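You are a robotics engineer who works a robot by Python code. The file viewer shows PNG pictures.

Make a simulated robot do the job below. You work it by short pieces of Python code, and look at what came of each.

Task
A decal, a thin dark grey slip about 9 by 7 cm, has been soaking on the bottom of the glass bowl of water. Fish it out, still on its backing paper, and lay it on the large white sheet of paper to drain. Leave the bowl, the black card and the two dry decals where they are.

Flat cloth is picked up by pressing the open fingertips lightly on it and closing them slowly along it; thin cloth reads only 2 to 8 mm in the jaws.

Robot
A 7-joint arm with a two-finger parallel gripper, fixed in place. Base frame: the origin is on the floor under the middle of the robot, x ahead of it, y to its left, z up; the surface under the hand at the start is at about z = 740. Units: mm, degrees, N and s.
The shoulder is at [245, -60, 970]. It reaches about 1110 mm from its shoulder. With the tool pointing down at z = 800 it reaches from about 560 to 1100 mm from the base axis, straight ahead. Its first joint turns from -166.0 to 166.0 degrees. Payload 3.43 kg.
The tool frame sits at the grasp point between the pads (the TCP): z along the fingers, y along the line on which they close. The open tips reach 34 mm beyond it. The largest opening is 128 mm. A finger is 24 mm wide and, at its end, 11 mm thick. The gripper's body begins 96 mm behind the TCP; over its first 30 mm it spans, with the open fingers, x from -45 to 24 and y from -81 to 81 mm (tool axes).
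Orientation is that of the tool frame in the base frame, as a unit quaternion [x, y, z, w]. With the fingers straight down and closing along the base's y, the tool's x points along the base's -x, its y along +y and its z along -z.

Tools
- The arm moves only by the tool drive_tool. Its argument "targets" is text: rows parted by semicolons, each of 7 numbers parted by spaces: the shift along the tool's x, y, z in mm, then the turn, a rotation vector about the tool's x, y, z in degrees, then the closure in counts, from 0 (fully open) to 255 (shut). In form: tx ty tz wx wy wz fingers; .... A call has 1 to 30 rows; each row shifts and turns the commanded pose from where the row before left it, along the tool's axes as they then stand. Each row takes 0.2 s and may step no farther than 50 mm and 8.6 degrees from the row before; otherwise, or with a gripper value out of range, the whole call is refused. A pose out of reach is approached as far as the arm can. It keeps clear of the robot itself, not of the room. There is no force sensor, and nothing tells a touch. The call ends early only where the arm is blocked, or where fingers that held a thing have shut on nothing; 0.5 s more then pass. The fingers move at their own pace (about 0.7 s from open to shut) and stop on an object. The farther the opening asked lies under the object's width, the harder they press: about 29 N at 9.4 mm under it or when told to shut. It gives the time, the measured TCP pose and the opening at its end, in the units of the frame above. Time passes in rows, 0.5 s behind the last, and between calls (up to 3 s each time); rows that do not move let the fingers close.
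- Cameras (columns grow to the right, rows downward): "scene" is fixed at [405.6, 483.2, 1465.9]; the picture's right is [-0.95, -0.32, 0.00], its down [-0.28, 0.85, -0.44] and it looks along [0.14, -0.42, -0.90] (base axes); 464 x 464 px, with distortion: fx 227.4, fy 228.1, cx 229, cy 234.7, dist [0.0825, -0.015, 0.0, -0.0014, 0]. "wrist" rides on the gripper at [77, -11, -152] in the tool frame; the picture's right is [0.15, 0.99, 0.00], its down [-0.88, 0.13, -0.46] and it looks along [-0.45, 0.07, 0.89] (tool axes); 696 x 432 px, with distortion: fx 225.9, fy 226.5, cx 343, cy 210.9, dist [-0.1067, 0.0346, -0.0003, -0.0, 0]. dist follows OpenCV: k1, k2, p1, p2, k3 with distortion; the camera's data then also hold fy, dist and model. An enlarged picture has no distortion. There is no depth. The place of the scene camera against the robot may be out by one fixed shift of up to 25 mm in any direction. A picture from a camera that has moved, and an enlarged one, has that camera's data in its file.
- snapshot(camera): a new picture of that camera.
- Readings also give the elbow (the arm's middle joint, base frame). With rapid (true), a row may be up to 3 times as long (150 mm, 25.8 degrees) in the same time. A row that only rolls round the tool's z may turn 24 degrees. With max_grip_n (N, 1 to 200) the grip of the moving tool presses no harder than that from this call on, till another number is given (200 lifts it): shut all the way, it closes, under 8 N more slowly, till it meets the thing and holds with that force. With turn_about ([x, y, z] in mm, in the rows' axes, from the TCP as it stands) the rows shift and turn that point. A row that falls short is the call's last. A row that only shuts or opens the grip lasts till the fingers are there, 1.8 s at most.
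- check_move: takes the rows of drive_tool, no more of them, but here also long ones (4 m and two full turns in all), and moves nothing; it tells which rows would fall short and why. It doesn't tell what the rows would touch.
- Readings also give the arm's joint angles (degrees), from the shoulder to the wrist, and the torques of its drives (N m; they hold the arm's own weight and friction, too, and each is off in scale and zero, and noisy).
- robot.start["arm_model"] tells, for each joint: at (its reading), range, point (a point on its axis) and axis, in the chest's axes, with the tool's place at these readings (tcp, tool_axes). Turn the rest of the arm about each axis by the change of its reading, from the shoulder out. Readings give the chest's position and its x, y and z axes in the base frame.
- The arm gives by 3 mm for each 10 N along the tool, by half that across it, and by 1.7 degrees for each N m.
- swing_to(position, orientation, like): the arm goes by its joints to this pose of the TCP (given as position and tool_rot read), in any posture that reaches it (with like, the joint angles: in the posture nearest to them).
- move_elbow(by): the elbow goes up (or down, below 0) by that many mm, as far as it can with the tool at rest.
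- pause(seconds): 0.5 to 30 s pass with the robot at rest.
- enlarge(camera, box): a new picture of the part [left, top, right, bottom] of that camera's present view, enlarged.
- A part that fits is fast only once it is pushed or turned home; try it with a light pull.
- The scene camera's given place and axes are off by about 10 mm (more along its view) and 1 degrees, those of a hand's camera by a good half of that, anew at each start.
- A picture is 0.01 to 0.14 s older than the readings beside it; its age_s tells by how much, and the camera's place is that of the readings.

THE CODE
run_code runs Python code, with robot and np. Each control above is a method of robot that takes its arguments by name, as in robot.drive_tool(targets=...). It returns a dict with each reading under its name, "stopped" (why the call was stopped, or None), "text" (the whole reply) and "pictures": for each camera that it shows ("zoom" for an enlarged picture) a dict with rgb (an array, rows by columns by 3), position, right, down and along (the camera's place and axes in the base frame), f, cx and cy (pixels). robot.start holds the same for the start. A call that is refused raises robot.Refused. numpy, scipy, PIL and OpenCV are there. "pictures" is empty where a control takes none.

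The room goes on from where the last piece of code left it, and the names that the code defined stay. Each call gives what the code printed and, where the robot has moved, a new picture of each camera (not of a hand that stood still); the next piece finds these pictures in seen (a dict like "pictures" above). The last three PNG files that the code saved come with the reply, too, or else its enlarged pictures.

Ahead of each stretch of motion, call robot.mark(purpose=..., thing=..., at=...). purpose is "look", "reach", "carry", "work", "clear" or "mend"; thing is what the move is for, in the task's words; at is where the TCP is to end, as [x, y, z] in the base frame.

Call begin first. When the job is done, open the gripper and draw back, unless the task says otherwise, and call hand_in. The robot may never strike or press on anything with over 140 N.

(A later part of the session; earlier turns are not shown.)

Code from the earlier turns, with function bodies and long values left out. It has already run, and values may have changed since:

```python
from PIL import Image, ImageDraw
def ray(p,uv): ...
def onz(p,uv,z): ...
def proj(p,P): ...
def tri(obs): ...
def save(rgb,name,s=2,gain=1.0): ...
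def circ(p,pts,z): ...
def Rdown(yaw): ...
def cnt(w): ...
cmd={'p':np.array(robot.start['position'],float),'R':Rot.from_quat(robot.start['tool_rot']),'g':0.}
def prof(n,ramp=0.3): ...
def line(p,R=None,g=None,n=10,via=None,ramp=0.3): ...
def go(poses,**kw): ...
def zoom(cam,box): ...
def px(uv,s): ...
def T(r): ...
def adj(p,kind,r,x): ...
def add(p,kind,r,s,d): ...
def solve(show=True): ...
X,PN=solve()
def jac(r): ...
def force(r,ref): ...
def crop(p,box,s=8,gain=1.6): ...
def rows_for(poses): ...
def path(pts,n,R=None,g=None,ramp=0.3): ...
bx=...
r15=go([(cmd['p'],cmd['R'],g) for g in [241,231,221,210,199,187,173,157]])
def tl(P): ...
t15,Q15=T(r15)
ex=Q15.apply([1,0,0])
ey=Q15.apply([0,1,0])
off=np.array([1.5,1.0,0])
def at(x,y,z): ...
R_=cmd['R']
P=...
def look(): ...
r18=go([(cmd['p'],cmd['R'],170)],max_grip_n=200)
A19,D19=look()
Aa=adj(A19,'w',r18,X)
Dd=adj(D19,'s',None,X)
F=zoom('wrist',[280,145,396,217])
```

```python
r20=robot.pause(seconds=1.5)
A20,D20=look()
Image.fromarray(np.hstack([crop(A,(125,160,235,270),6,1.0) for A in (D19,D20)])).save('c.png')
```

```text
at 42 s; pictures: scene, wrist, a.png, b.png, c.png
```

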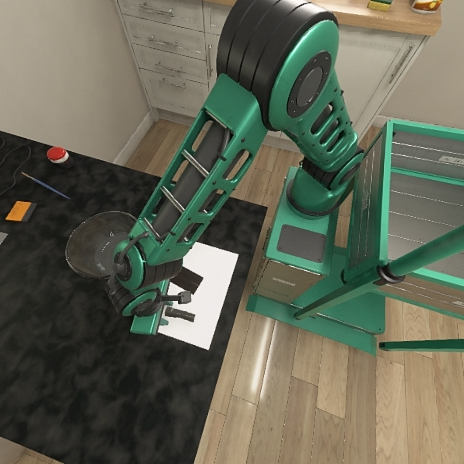

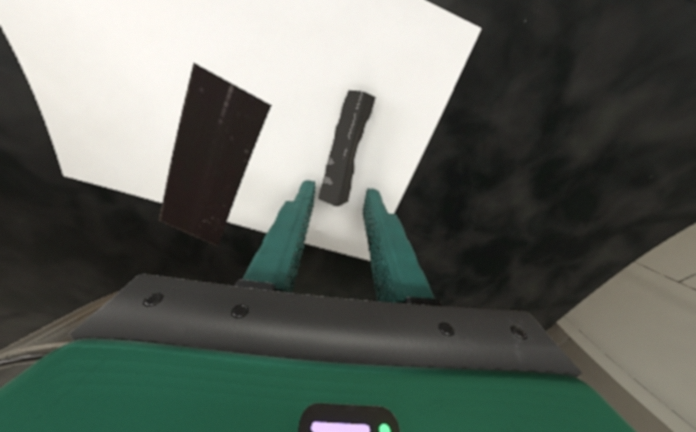

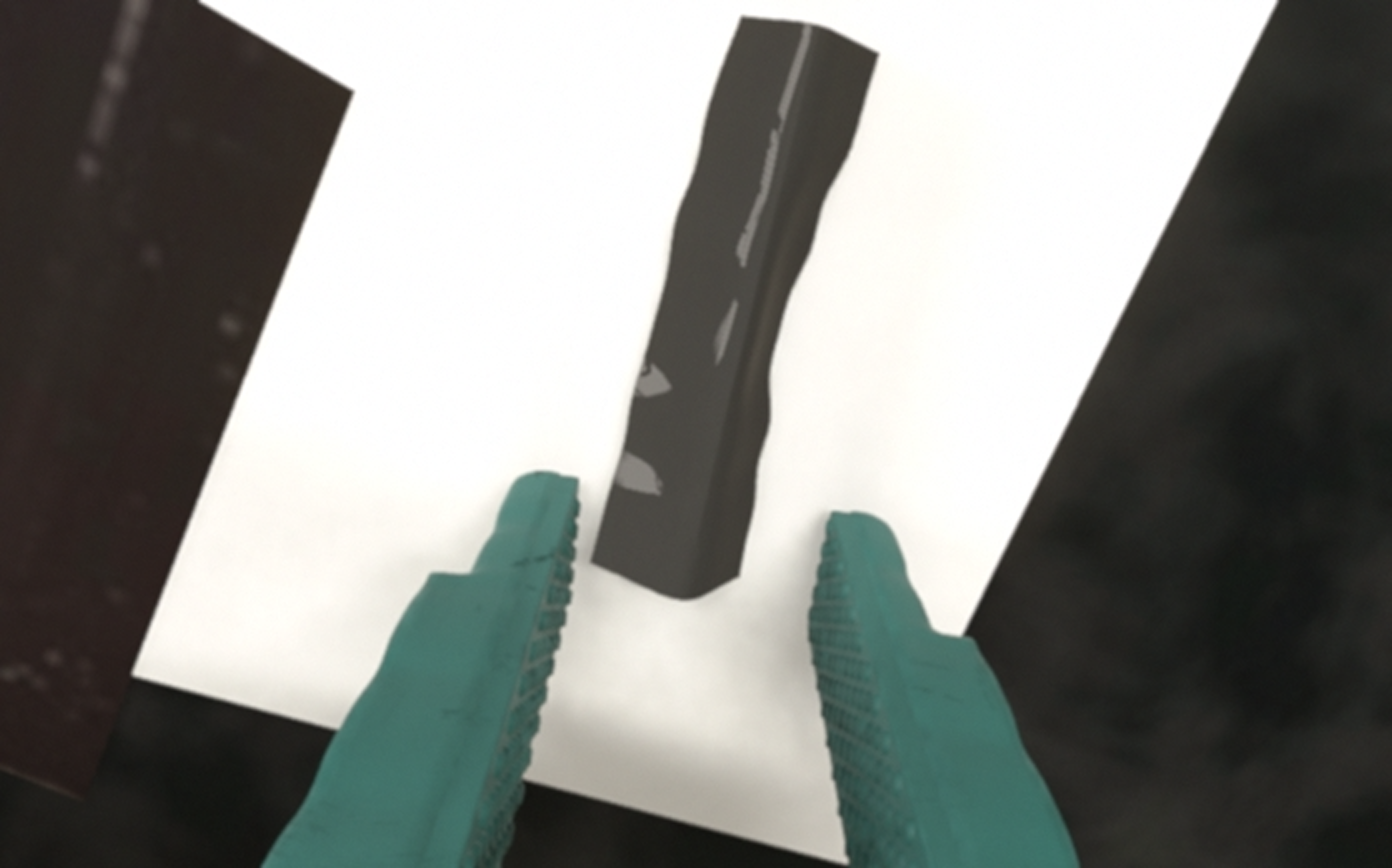

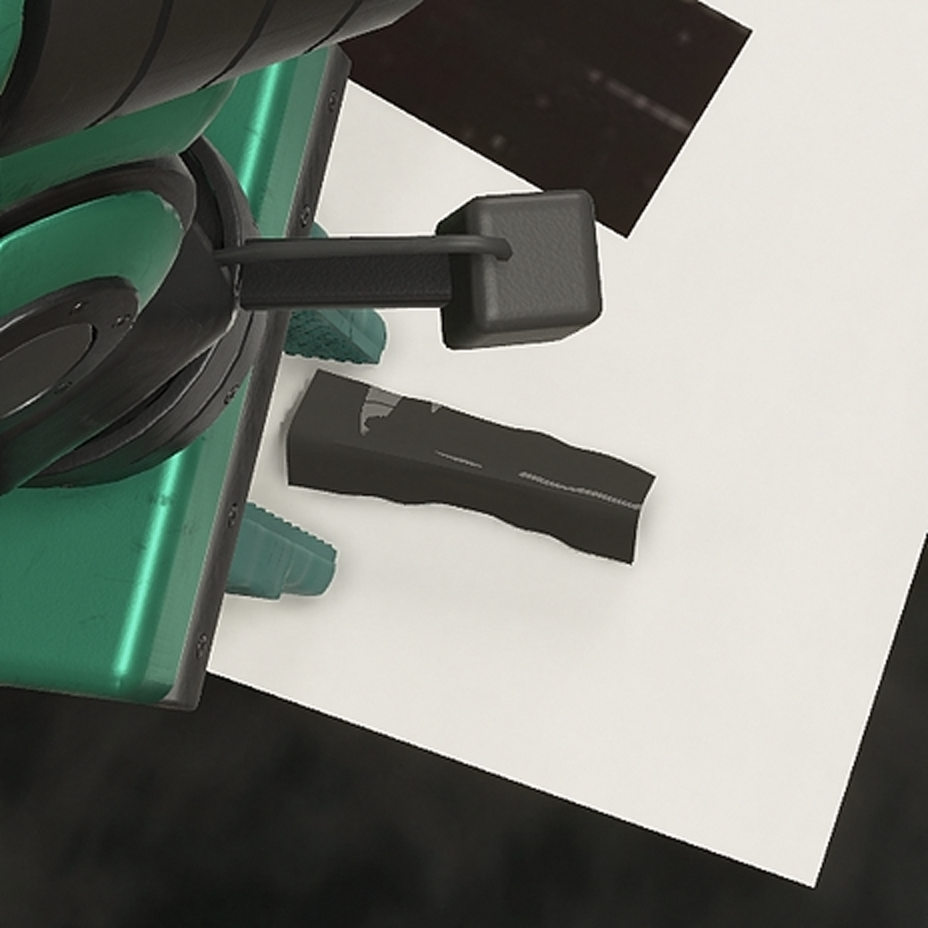

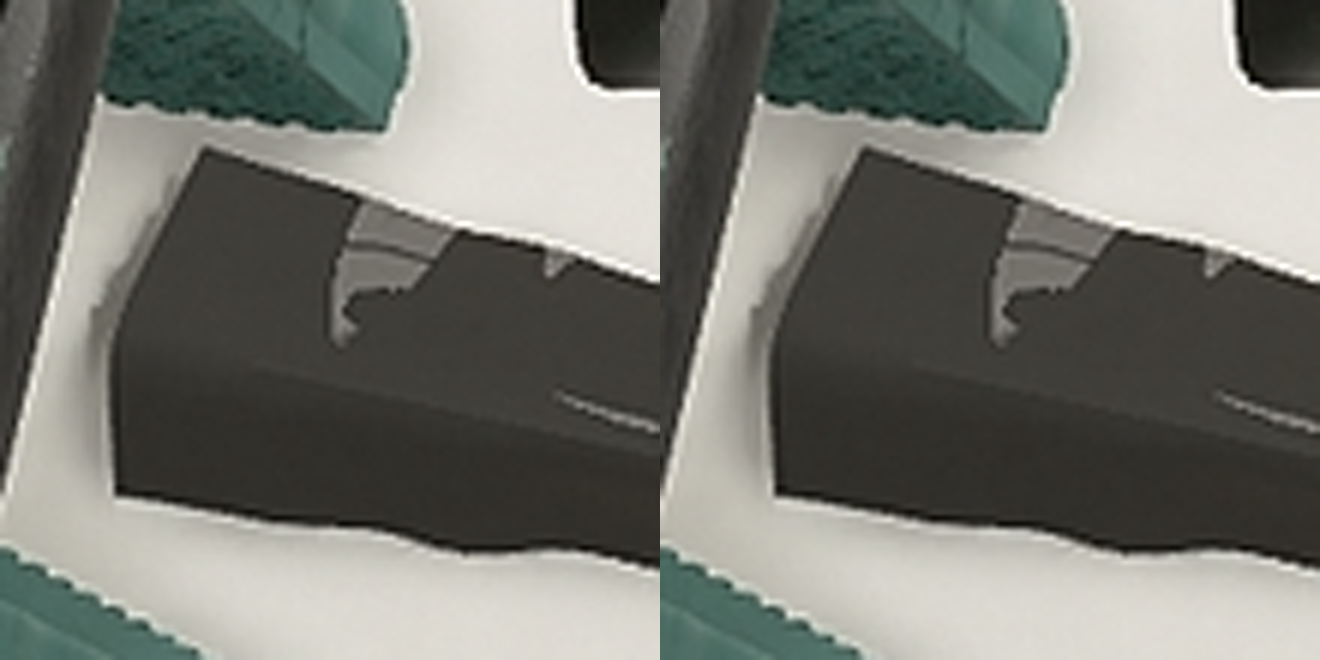

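```python
tb,Qb=T(r18);ex=Qb.apply([1,0,0]);ey=Qb.apply([0,1,0]);ex[2]=ey[2]=0
off=np.array([2.8,1.0,0])
def at(x,y,z): p=tb+ex*x+ey*y+off;p[2]=z;return p
robot.mark(purpose='mend',thing='decal, patted flat on the large white sheet of paper',at=[float(v) for v in at(10,0,797)])
r21=go([(at(0,-1,785),R_,170),(at(3,-1,794),R_,170),(at(8,0,798),R_,225),(at(10,0,797),R_,255)])
A21,D21=look()
```

```text
clock: 42.8
position: [577.2, 450.1, 797.8]
tool_rot: [-0.098, 0.995, 0.005, 0.0]
gripper_width: 0.0
joint angles: [-56.8, 34.5, 2.0, 102.2, 2.1, 42.4, 45.8]
joint torques: [-1.42, -18.47, 0.27, -8.55, -0.11, 0.17, 0.1]
elbow: [402.5, 184.8, 1322.0]
joints allow a turn about the tool's z of: [140.0, -240.0]
chest position: [258.4, -0.3, 966.3]
chest axes: [[0.9999, 0.0, -0.0137], [0.0, 1.0, 0.0], [0.0137, 0.0, 0.9999]]
cmd [579.39 451.75 797.  ] err [-2.19 -1.65  0.8 ] rot err [0.27 0.32 0.35]
at 43 s; pictures: scene, wrist, a.png, b.png
```

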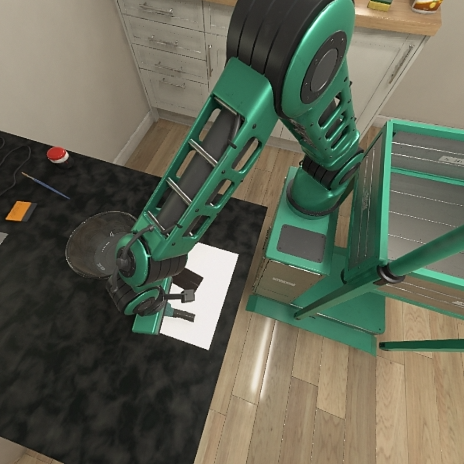

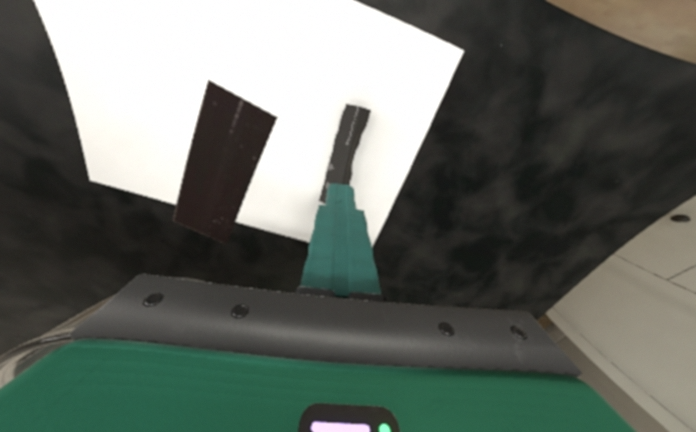

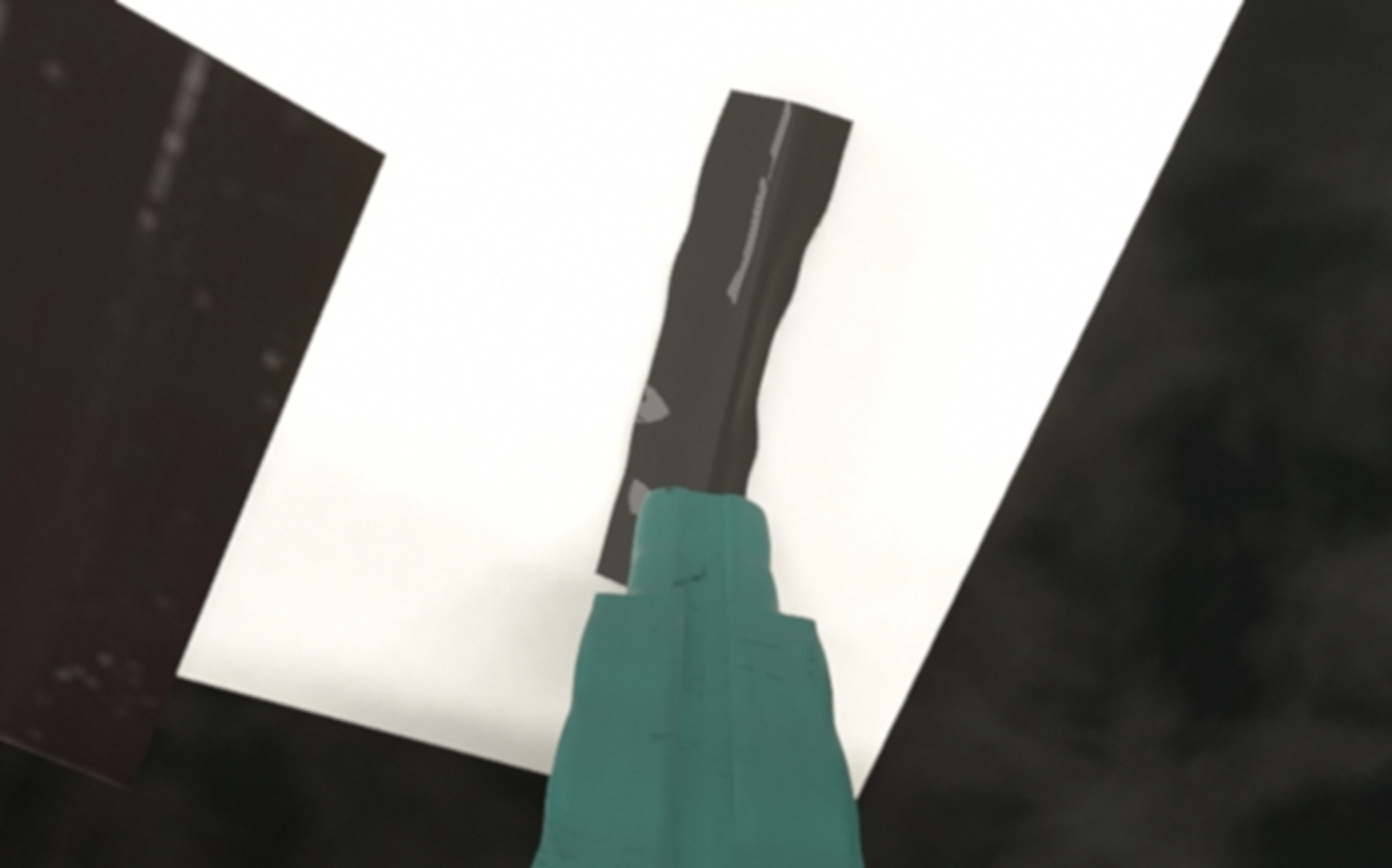

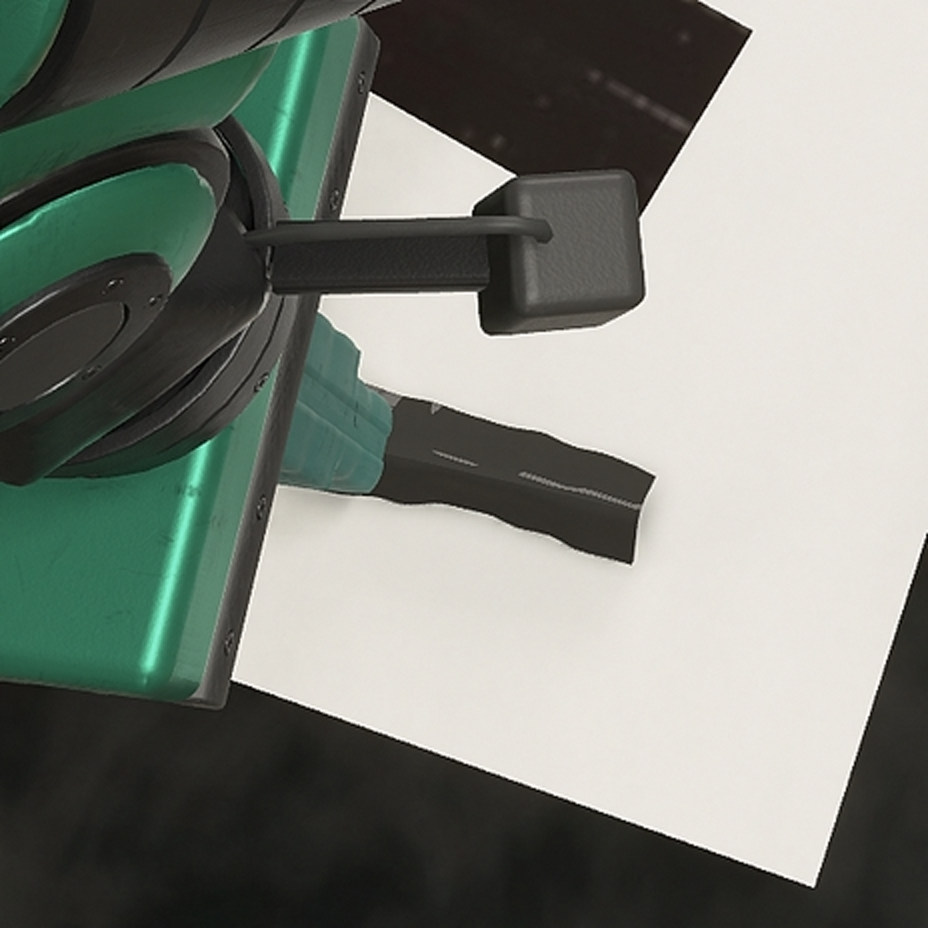

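```python
robot.mark(purpose='work',thing='decal, patted flat on the large white sheet of paper',at=[float(v) for v in at(10,-4.5,779.5)])
r22=go([(at(10,y,z),R_,255) for y,z in [(0,793),(-.5,790),(-2.2,787.5),(-3.5,785),(-4.2,782),(-4.5,779.5)]])
A22,D22=look()
```

```text
clock: 44.3
position: [576.7, 447.3, 779.5]
tool_rot: [-0.098, 0.995, 0.005, 0.0]
gripper_width: 0.0
joint angles: [-56.5, 35.7, 2.0, 103.1, 2.0, 40.4, 45.6]
joint torques: [-1.66, -18.61, 0.24, -8.18, 0.04, 0.04, 0.09]
elbow: [409.2, 190.0, 1314.2]
joints allow a turn about the tool's z of: [140.0, -240.0]
chest position: [258.4, -0.3, 966.2]
chest axes: [[0.9999, 0.0, -0.0137], [0.0, 1.0, -0.0001], [0.0137, 0.0001, 0.9999]]
cmd [580.27 447.34 779.5 ] err [-3.57 -0.04  0.  ] rot err [0.27 0.32 0.35]
at 44 s; pictures: scene, wrist, a.png, b.png
```

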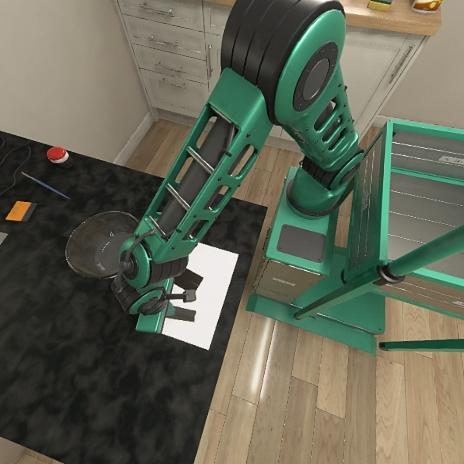

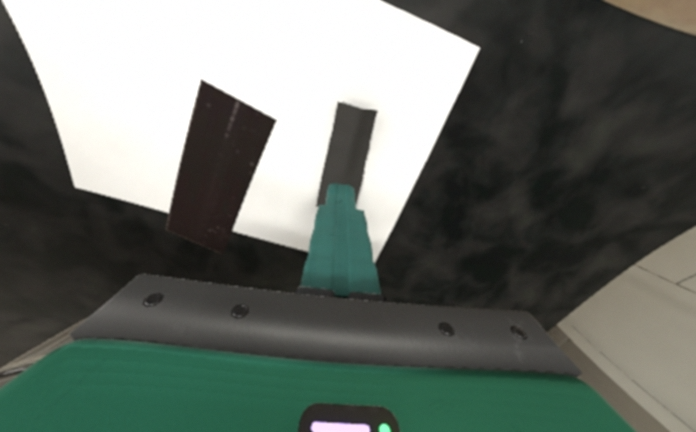

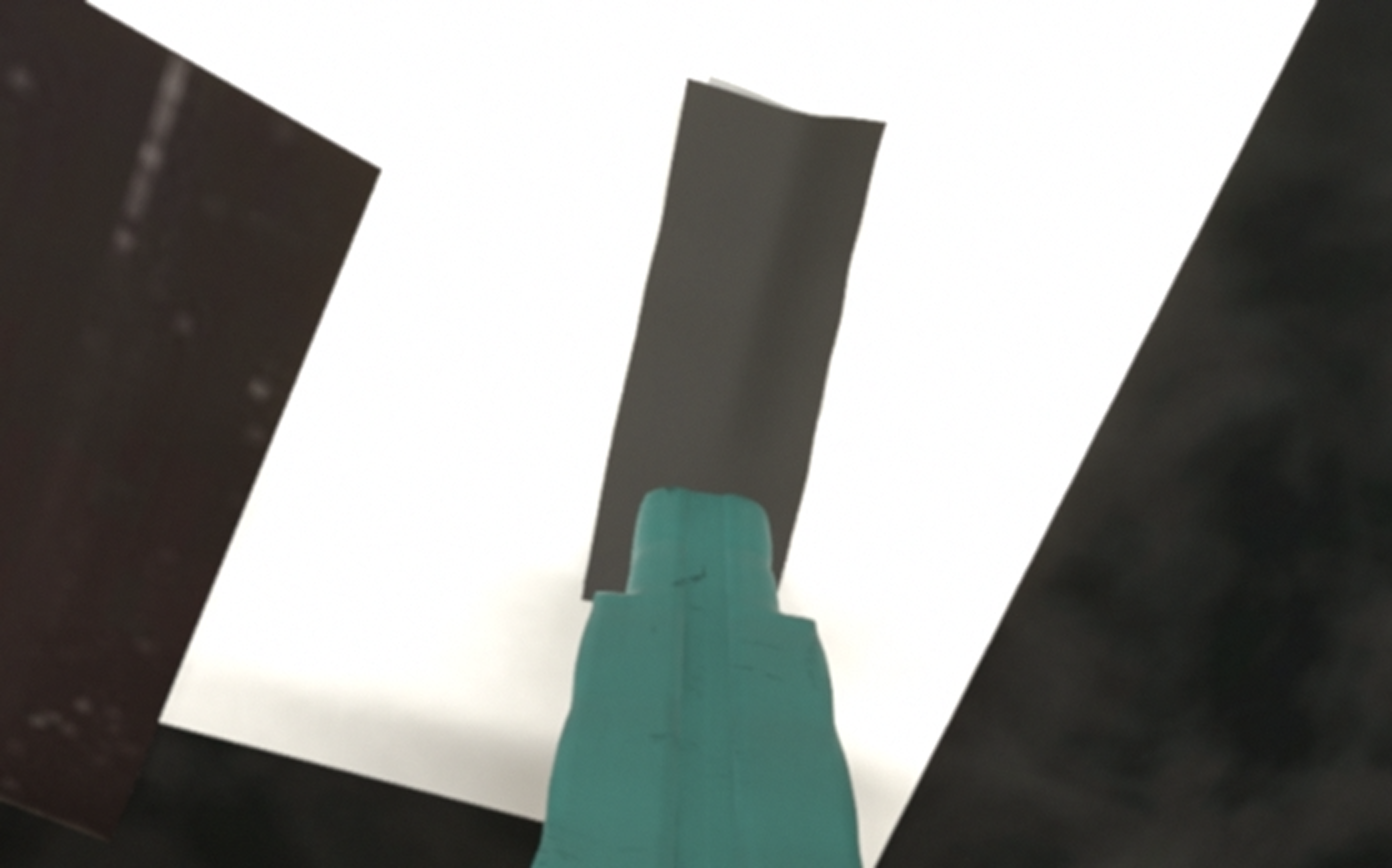

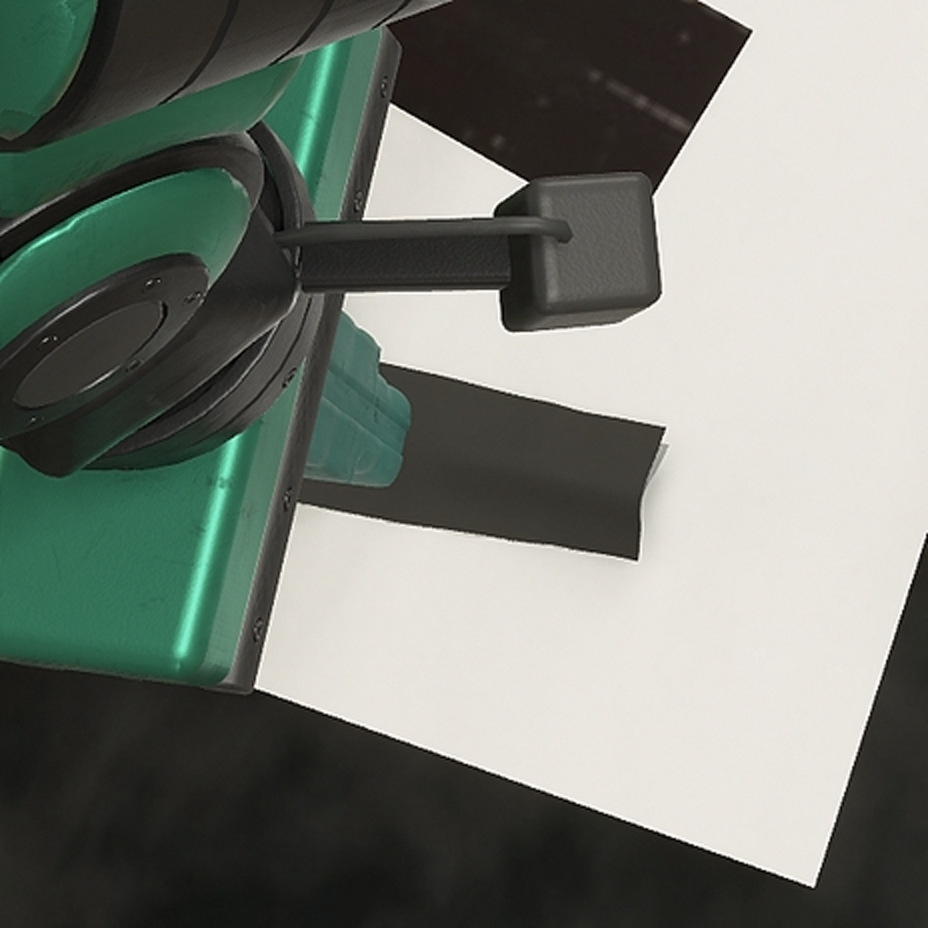

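```python
robot.mark(purpose='work',thing='decal, patted flat on the large white sheet of paper',at=[float(v) for v in at(10,-4.5,775)])
r23=go([(at(10,-4.5,z),R_,255) for z in [777,775]]);print(force(r23,r22))
A23,D23=look()
```

```text
clock: 45.0
position: [578.1, 446.3, 775.7]
tool_rot: [-0.098, 0.995, 0.005, 0.0]
gripper_width: 0.0
joint angles: [-56.5, 36.1, 2.0, 103.3, 2.0, 39.8, 45.6]
joint torques: [-1.39, -18.93, 0.33, -7.91, 0.02, 0.05, 0.06]
elbow: [409.3, 194.5, 1317.0]
joints allow a turn about the tool's z of: [140.0, -240.0]
chest position: [258.4, -0.2, 966.2]
chest axes: [[0.9999, 0.0, -0.0138], [0.0, 1.0, -0.0001], [0.0138, 0.0001, 0.9999]]
cmd [580.27 447.34 775.  ] err [-2.17 -1.04  0.7 ] rot err [0.27 0.32 0.35]
[ 0.27  0.67 -0.68]
at 45 s; pictures: scene, wrist, a.png, b.png
```

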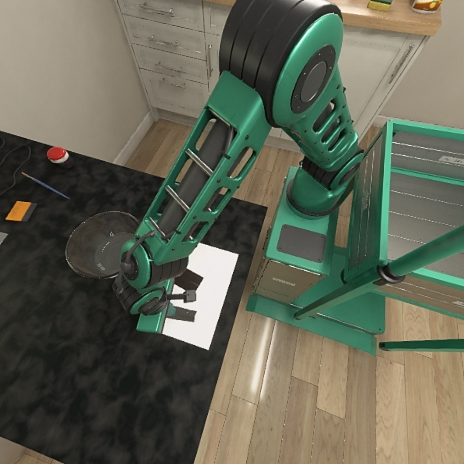

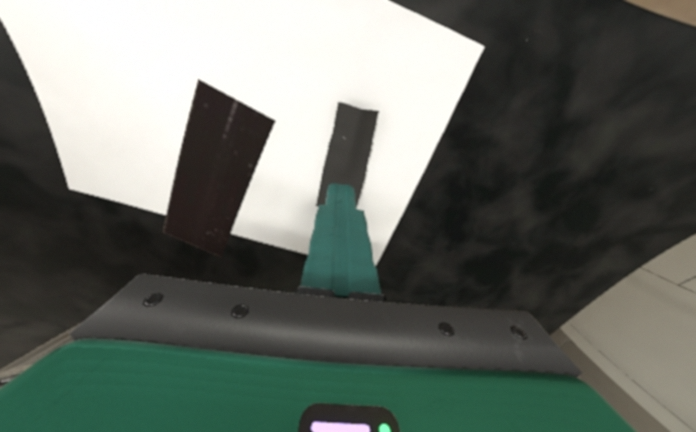

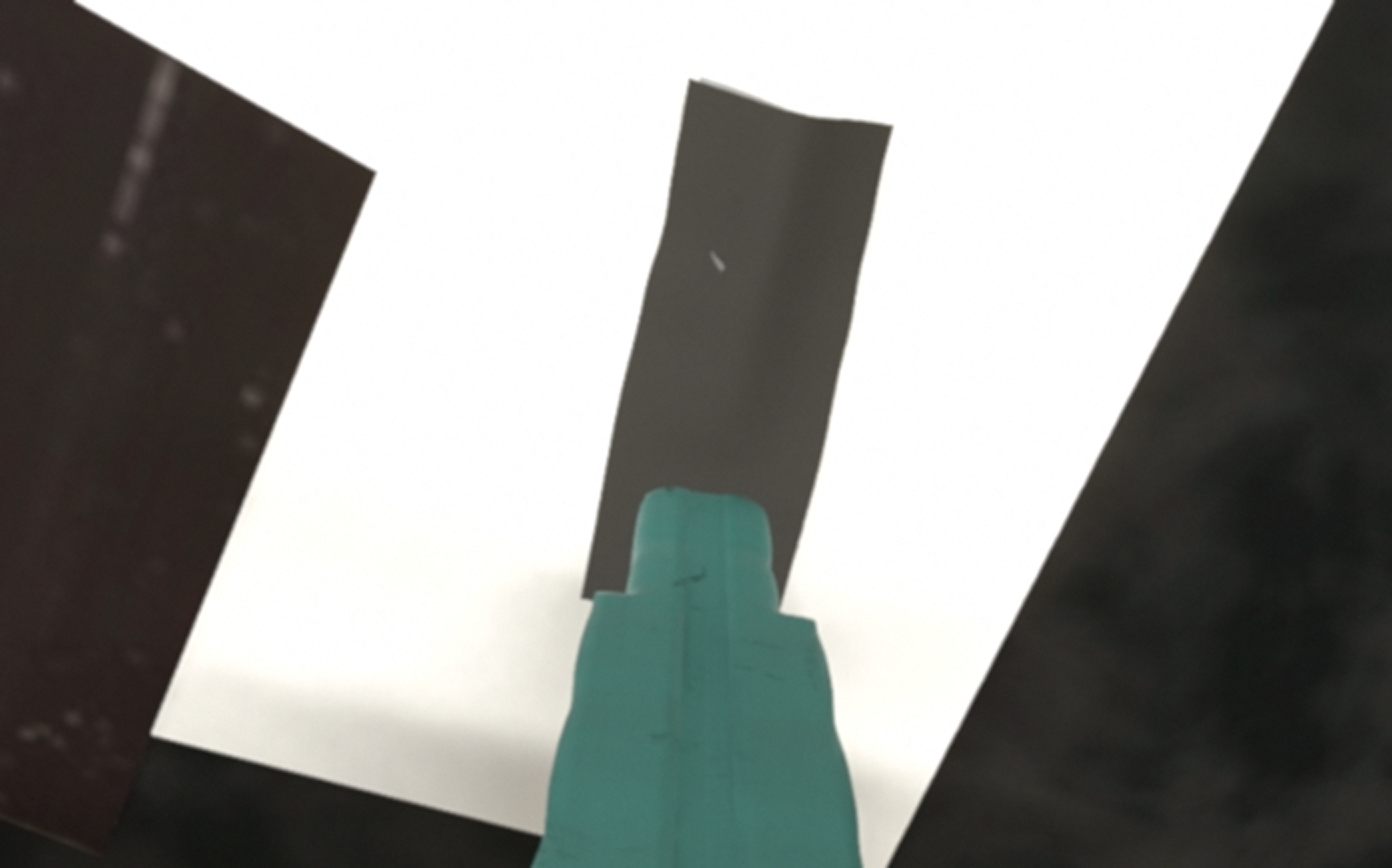

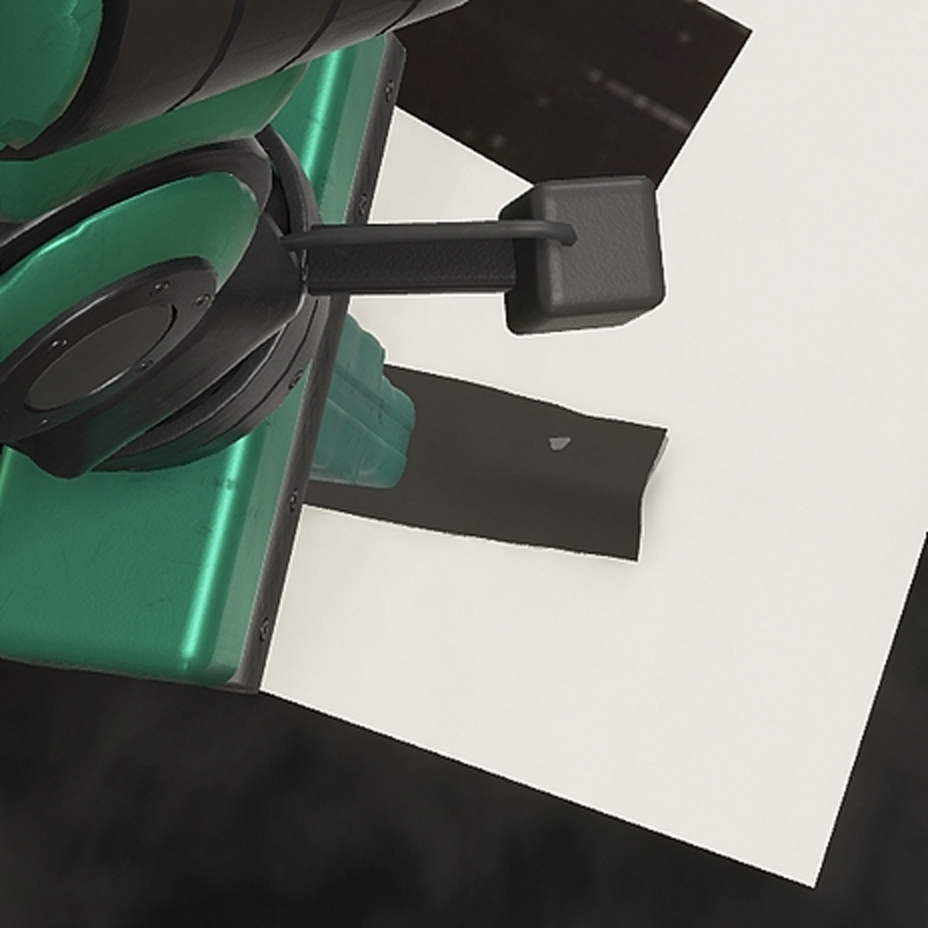

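```python
robot.mark(purpose='work',thing='decal, patted flat on the large white sheet of paper',at=[float(v) for v in at(16,-4,797)])
r24=go([(at(x,y,z),R_,255) for x,y,z in [(10,-4.5,778),(10,-4.5,784),(11,-4.5,791),(16,-4,797)]])
A24,D24=look()
```

```text
clock: 46.2
position: [571.6, 444.9, 797.8]
tool_rot: [-0.098, 0.995, 0.005, 0.0]
gripper_width: 0.0
joint angles: [-56.7, 33.9, 2.4, 103.6, 2.4, 41.7, 46.0]
joint torques: [-1.64, -18.14, 0.29, -8.59, 0.06, 0.18, 0.11]
elbow: [401.5, 182.1, 1325.8]
joints allow a turn about the tool's z of: [140.0, -240.0]
chest position: [258.4, -0.3, 966.2]
chest axes: [[0.9999, 0.0, -0.0137], [0.0, 1.0, -0.0001], [0.0137, 0.0001, 0.9999]]
cmd [574.29 446.66 797.  ] err [-2.69 -1.76  0.8 ] rot err [0.27 0.32 0.35]
at 46 s; pictures: scene, wrist, a.png, b.png
```

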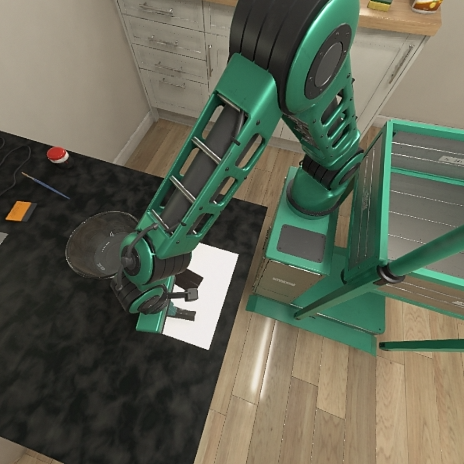

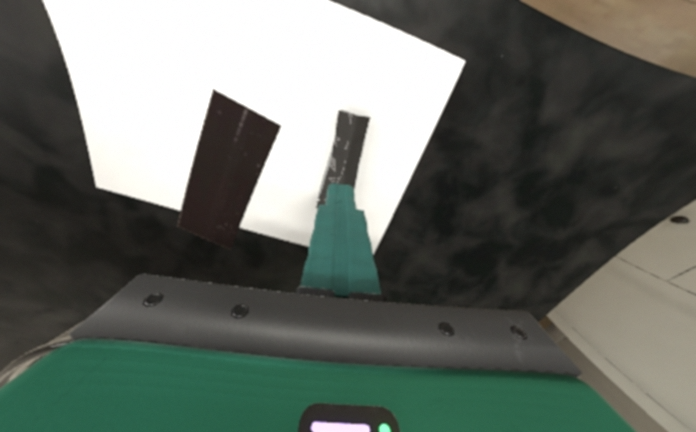

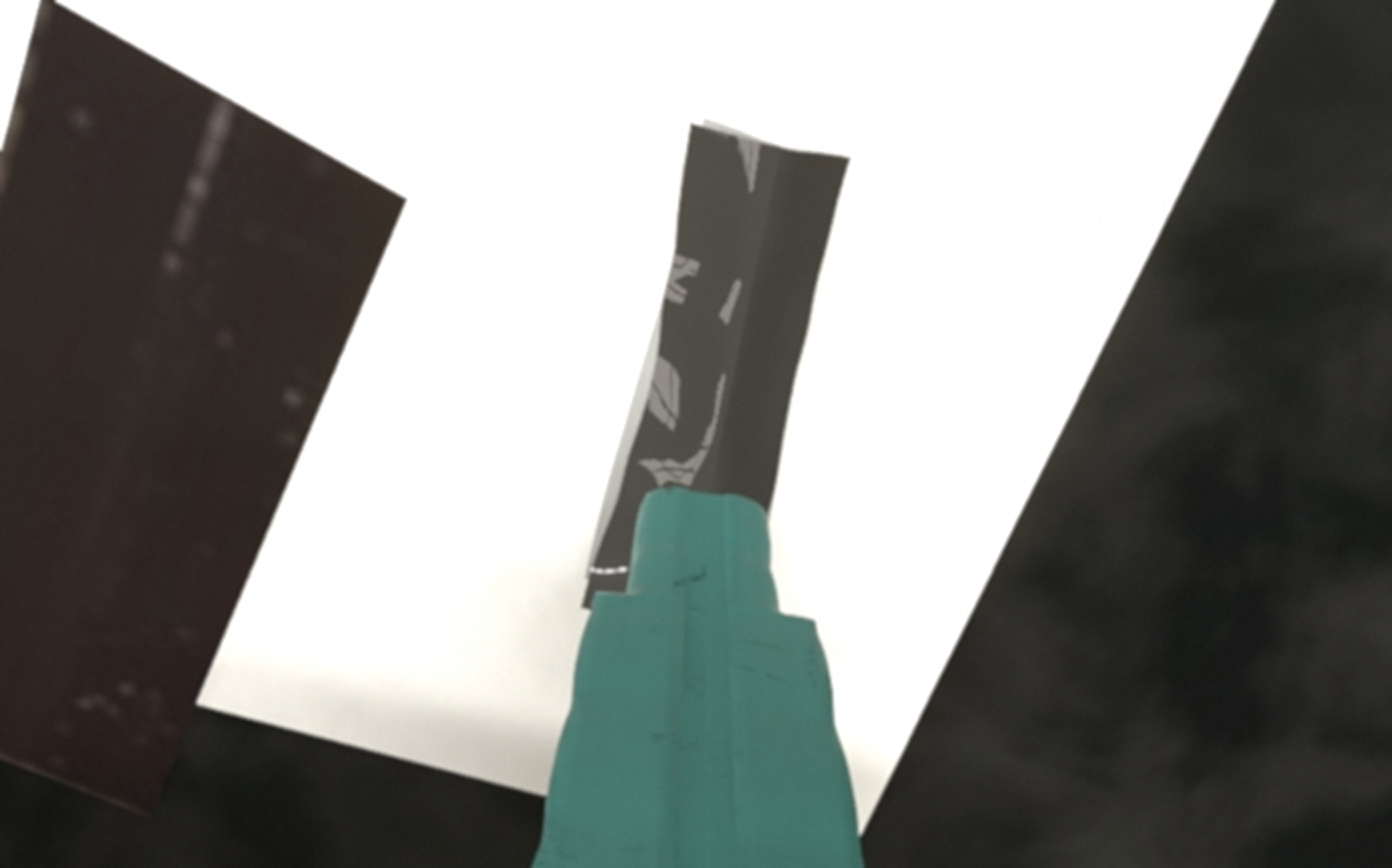

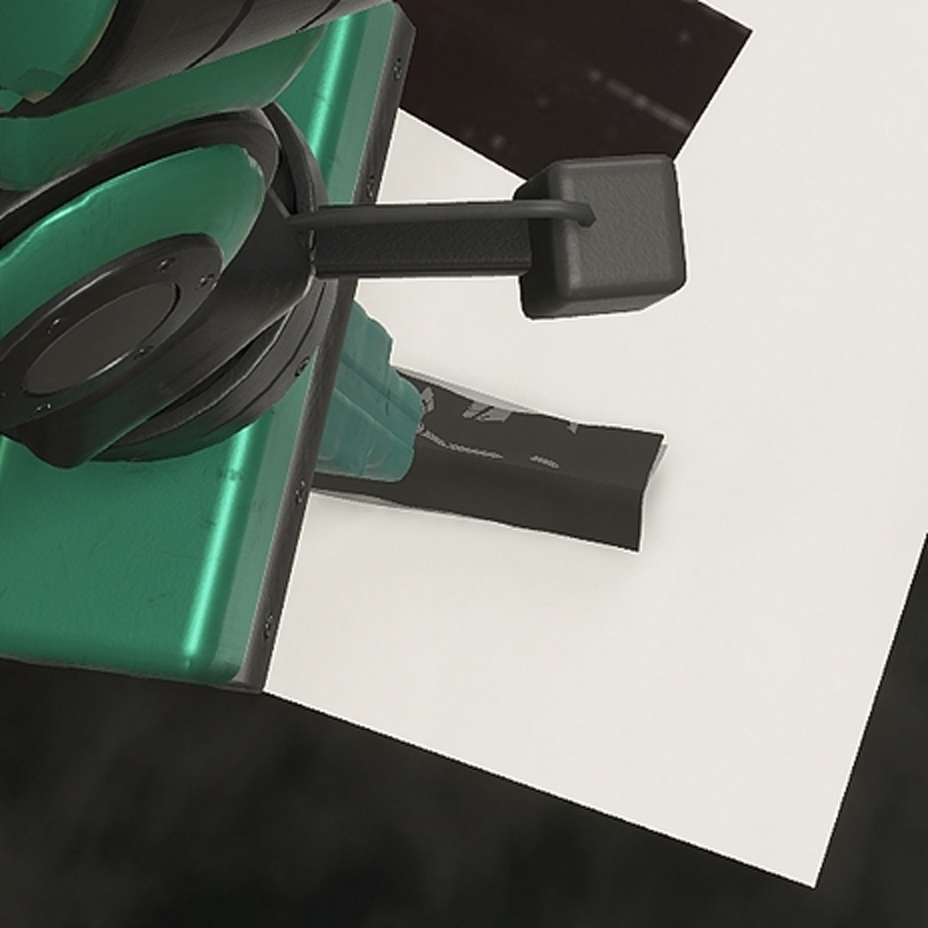

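```python
Aa=adj(A24,'w',r24,X);Dd=adj(D24,'s',None,X);t,Q=T(r24)
for u,v in [((691,124),(664,435)),((705,120),(668,446)),((850,158),(639,552))]:
    p,e=tri([(Aa,px(u,2)),(Dd,px(v,2))]);print(p,tl(p),e)
Ab=adj(A23,'w',r23,X)
for u,v in [((690,79),(667,429)),((893,127),(637,561))]:
    p,e=tri([(Ab,px(u,2)),(Dd,px(v,2))]);print('before',p,e)
for z in [740,745,750,755,760]: print(z,onz(Aa,px((582,607),2),z),onz(Ab,px((582,598),2),z))
F=zoom('wrist',[282,145,398,217]);E=zoom('wrist',[292,100,408,172])
save(F['rgb'],'a.png',2);save(E['rgb'],'b.png',2);Image.fromarray(crop(D24,(140,160,350,290),6,1.0)).save('c.png')
```

```text
[505.9  422.65 743.35] [68.84 -9.55 54.29] [np.float64(0.13404950304218724), np.float64(0.13404950304208935)]
[504.62 424.57 740.02] [69.72 -7.45 57.64] [np.float64(0.002124300661221403), np.float64(0.0021243006613055563)]
[502.19 449.68 739.36] [67.2  17.65 58.55] [np.float64(0.1230576268655831), np.float64(0.12305762686569414)]
before [506.77 420.82 737.91] [np.float64(0.15110581847275734), np.float64(0.15110581847276483)]
before [502.64 451.91 736.93] [np.float64(0.3502727788766099), np.float64(0.3502727788766232)]
740 [597.63 430.5  740.  ] [592.84 429.46 740.  ]
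745 [595.12 430.25 745.  ] [590.38 429.24 745.  ]
750 [592.6 430.  750. ] [587.93 429.02 750.  ]
755 [590.09 429.75 755.  ] [585.47 428.8  755.  ]
760 [587.58 429.5  760.  ] [583.02 428.58 760.  ]
at 46 s; pictures: a.png, b.png, c.png
```

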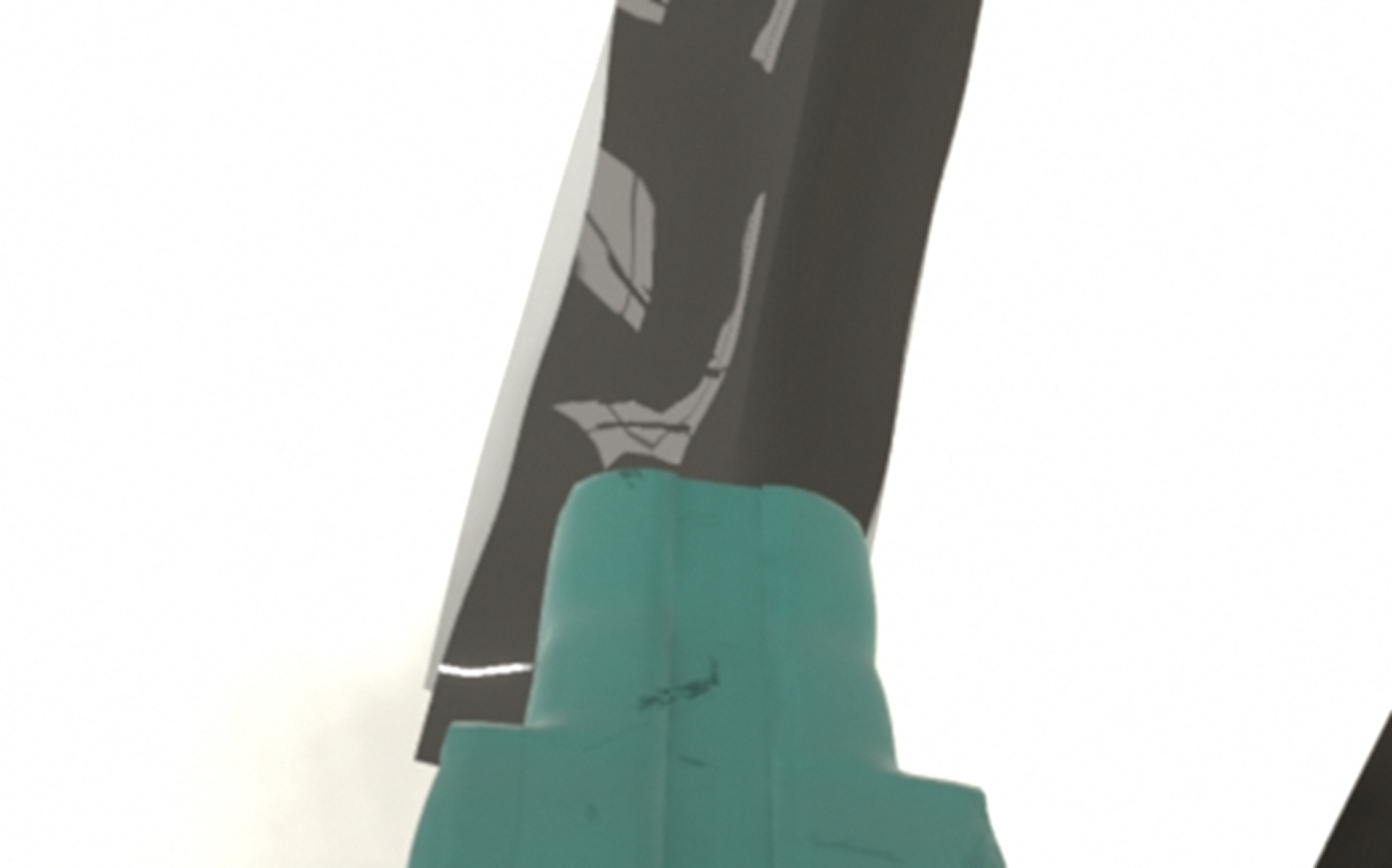

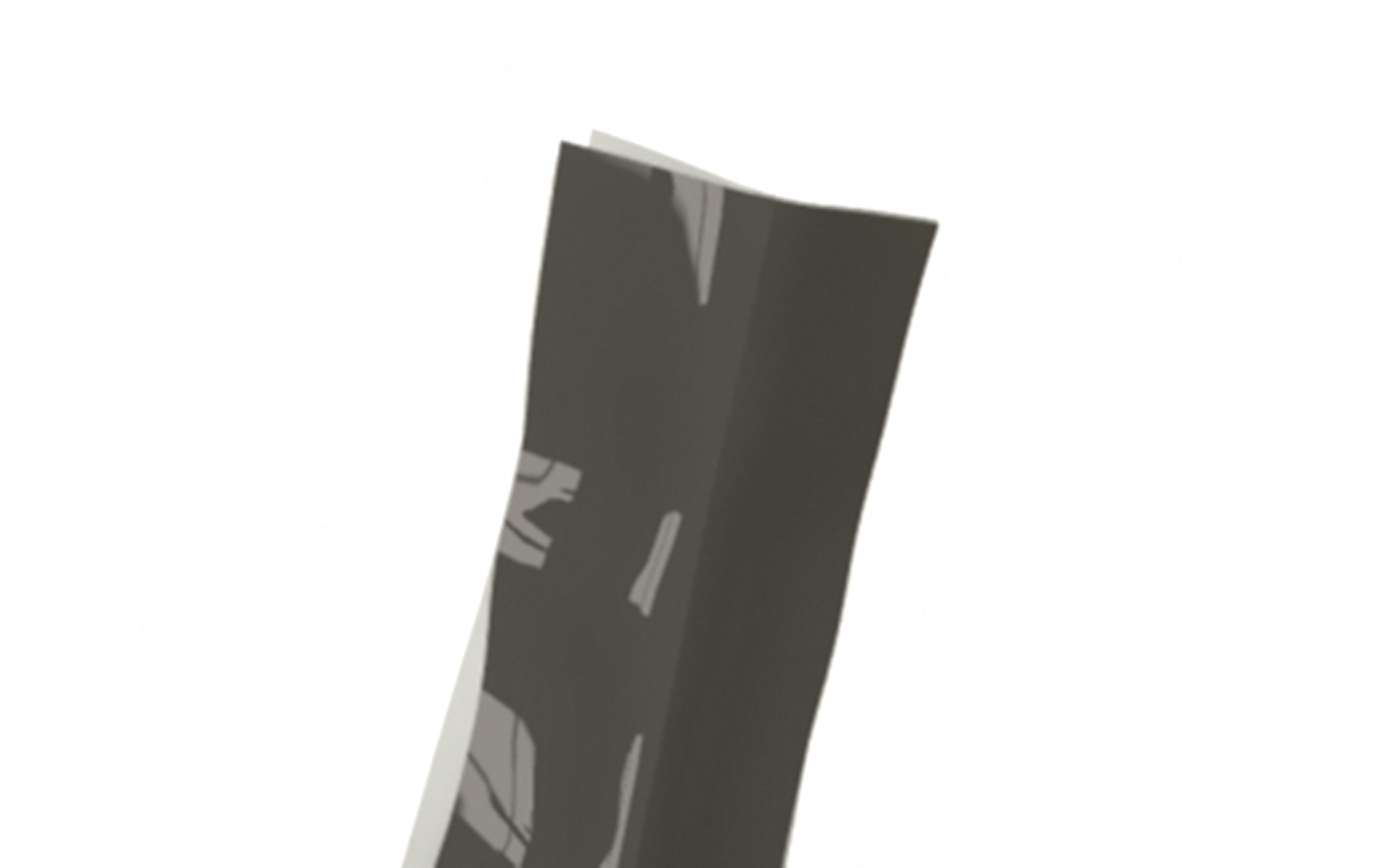

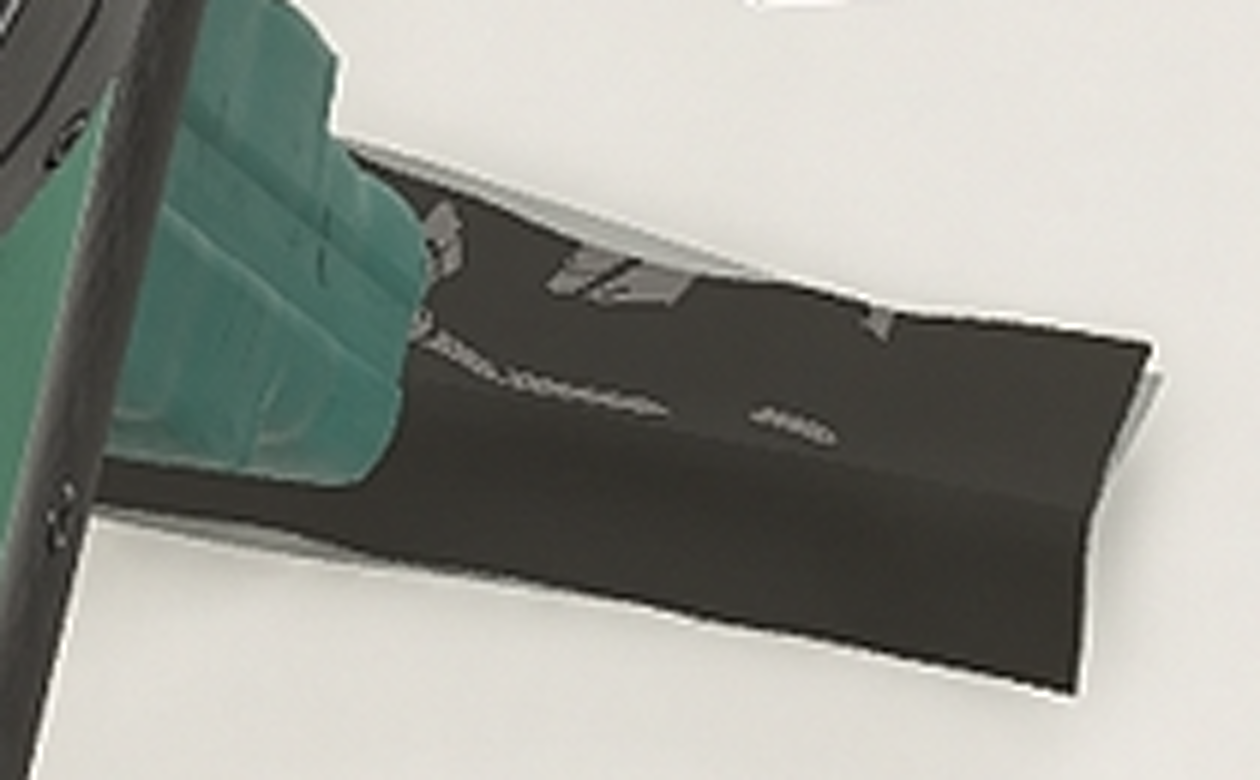

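```python
robot.mark(purpose='work',thing='decal, patted flat on the large white sheet of paper',at=[float(v) for v in at(21,-3.5,797)])
r25=go([(at(21,-3.5,797),R_,255)])
A25,D25=look()
F2=zoom('wrist',[282,145,398,217]);save(F2['rgb'],'a.png',2)
Image.fromarray(np.vstack([crop(D,(140,160,350,290),5,1.0) for D in (D24,D25)])).save('c.png')
```

```text
clock: 46.9
position: [567.8, 445.0, 797.4]
tool_rot: [-0.097, 0.995, 0.005, 0.0]
gripper_width: 0.0
joint angles: [-58.1, 33.6, 0.7, 104.0, 1.1, 41.5, 46.8]
joint torques: [-1.19, -17.85, 0.39, -8.5, -0.11, 0.18, 0.04]
elbow: [399.0, 184.6, 1327.3]
joints allow a turn about the tool's z of: [140.0, -240.0]
chest position: [258.4, -0.3, 966.3]
chest axes: [[0.9999, 0.0, -0.0137], [0.0, 1.0, -0.0001], [0.0137, 0.0001, 0.9999]]
cmd [569.29 446.17 797.  ] err [-1.49 -1.17  0.4 ] rot err [0.27 0.32 0.24]
at 47 s; pictures: scene, wrist, b.png, a.png, c.png
```

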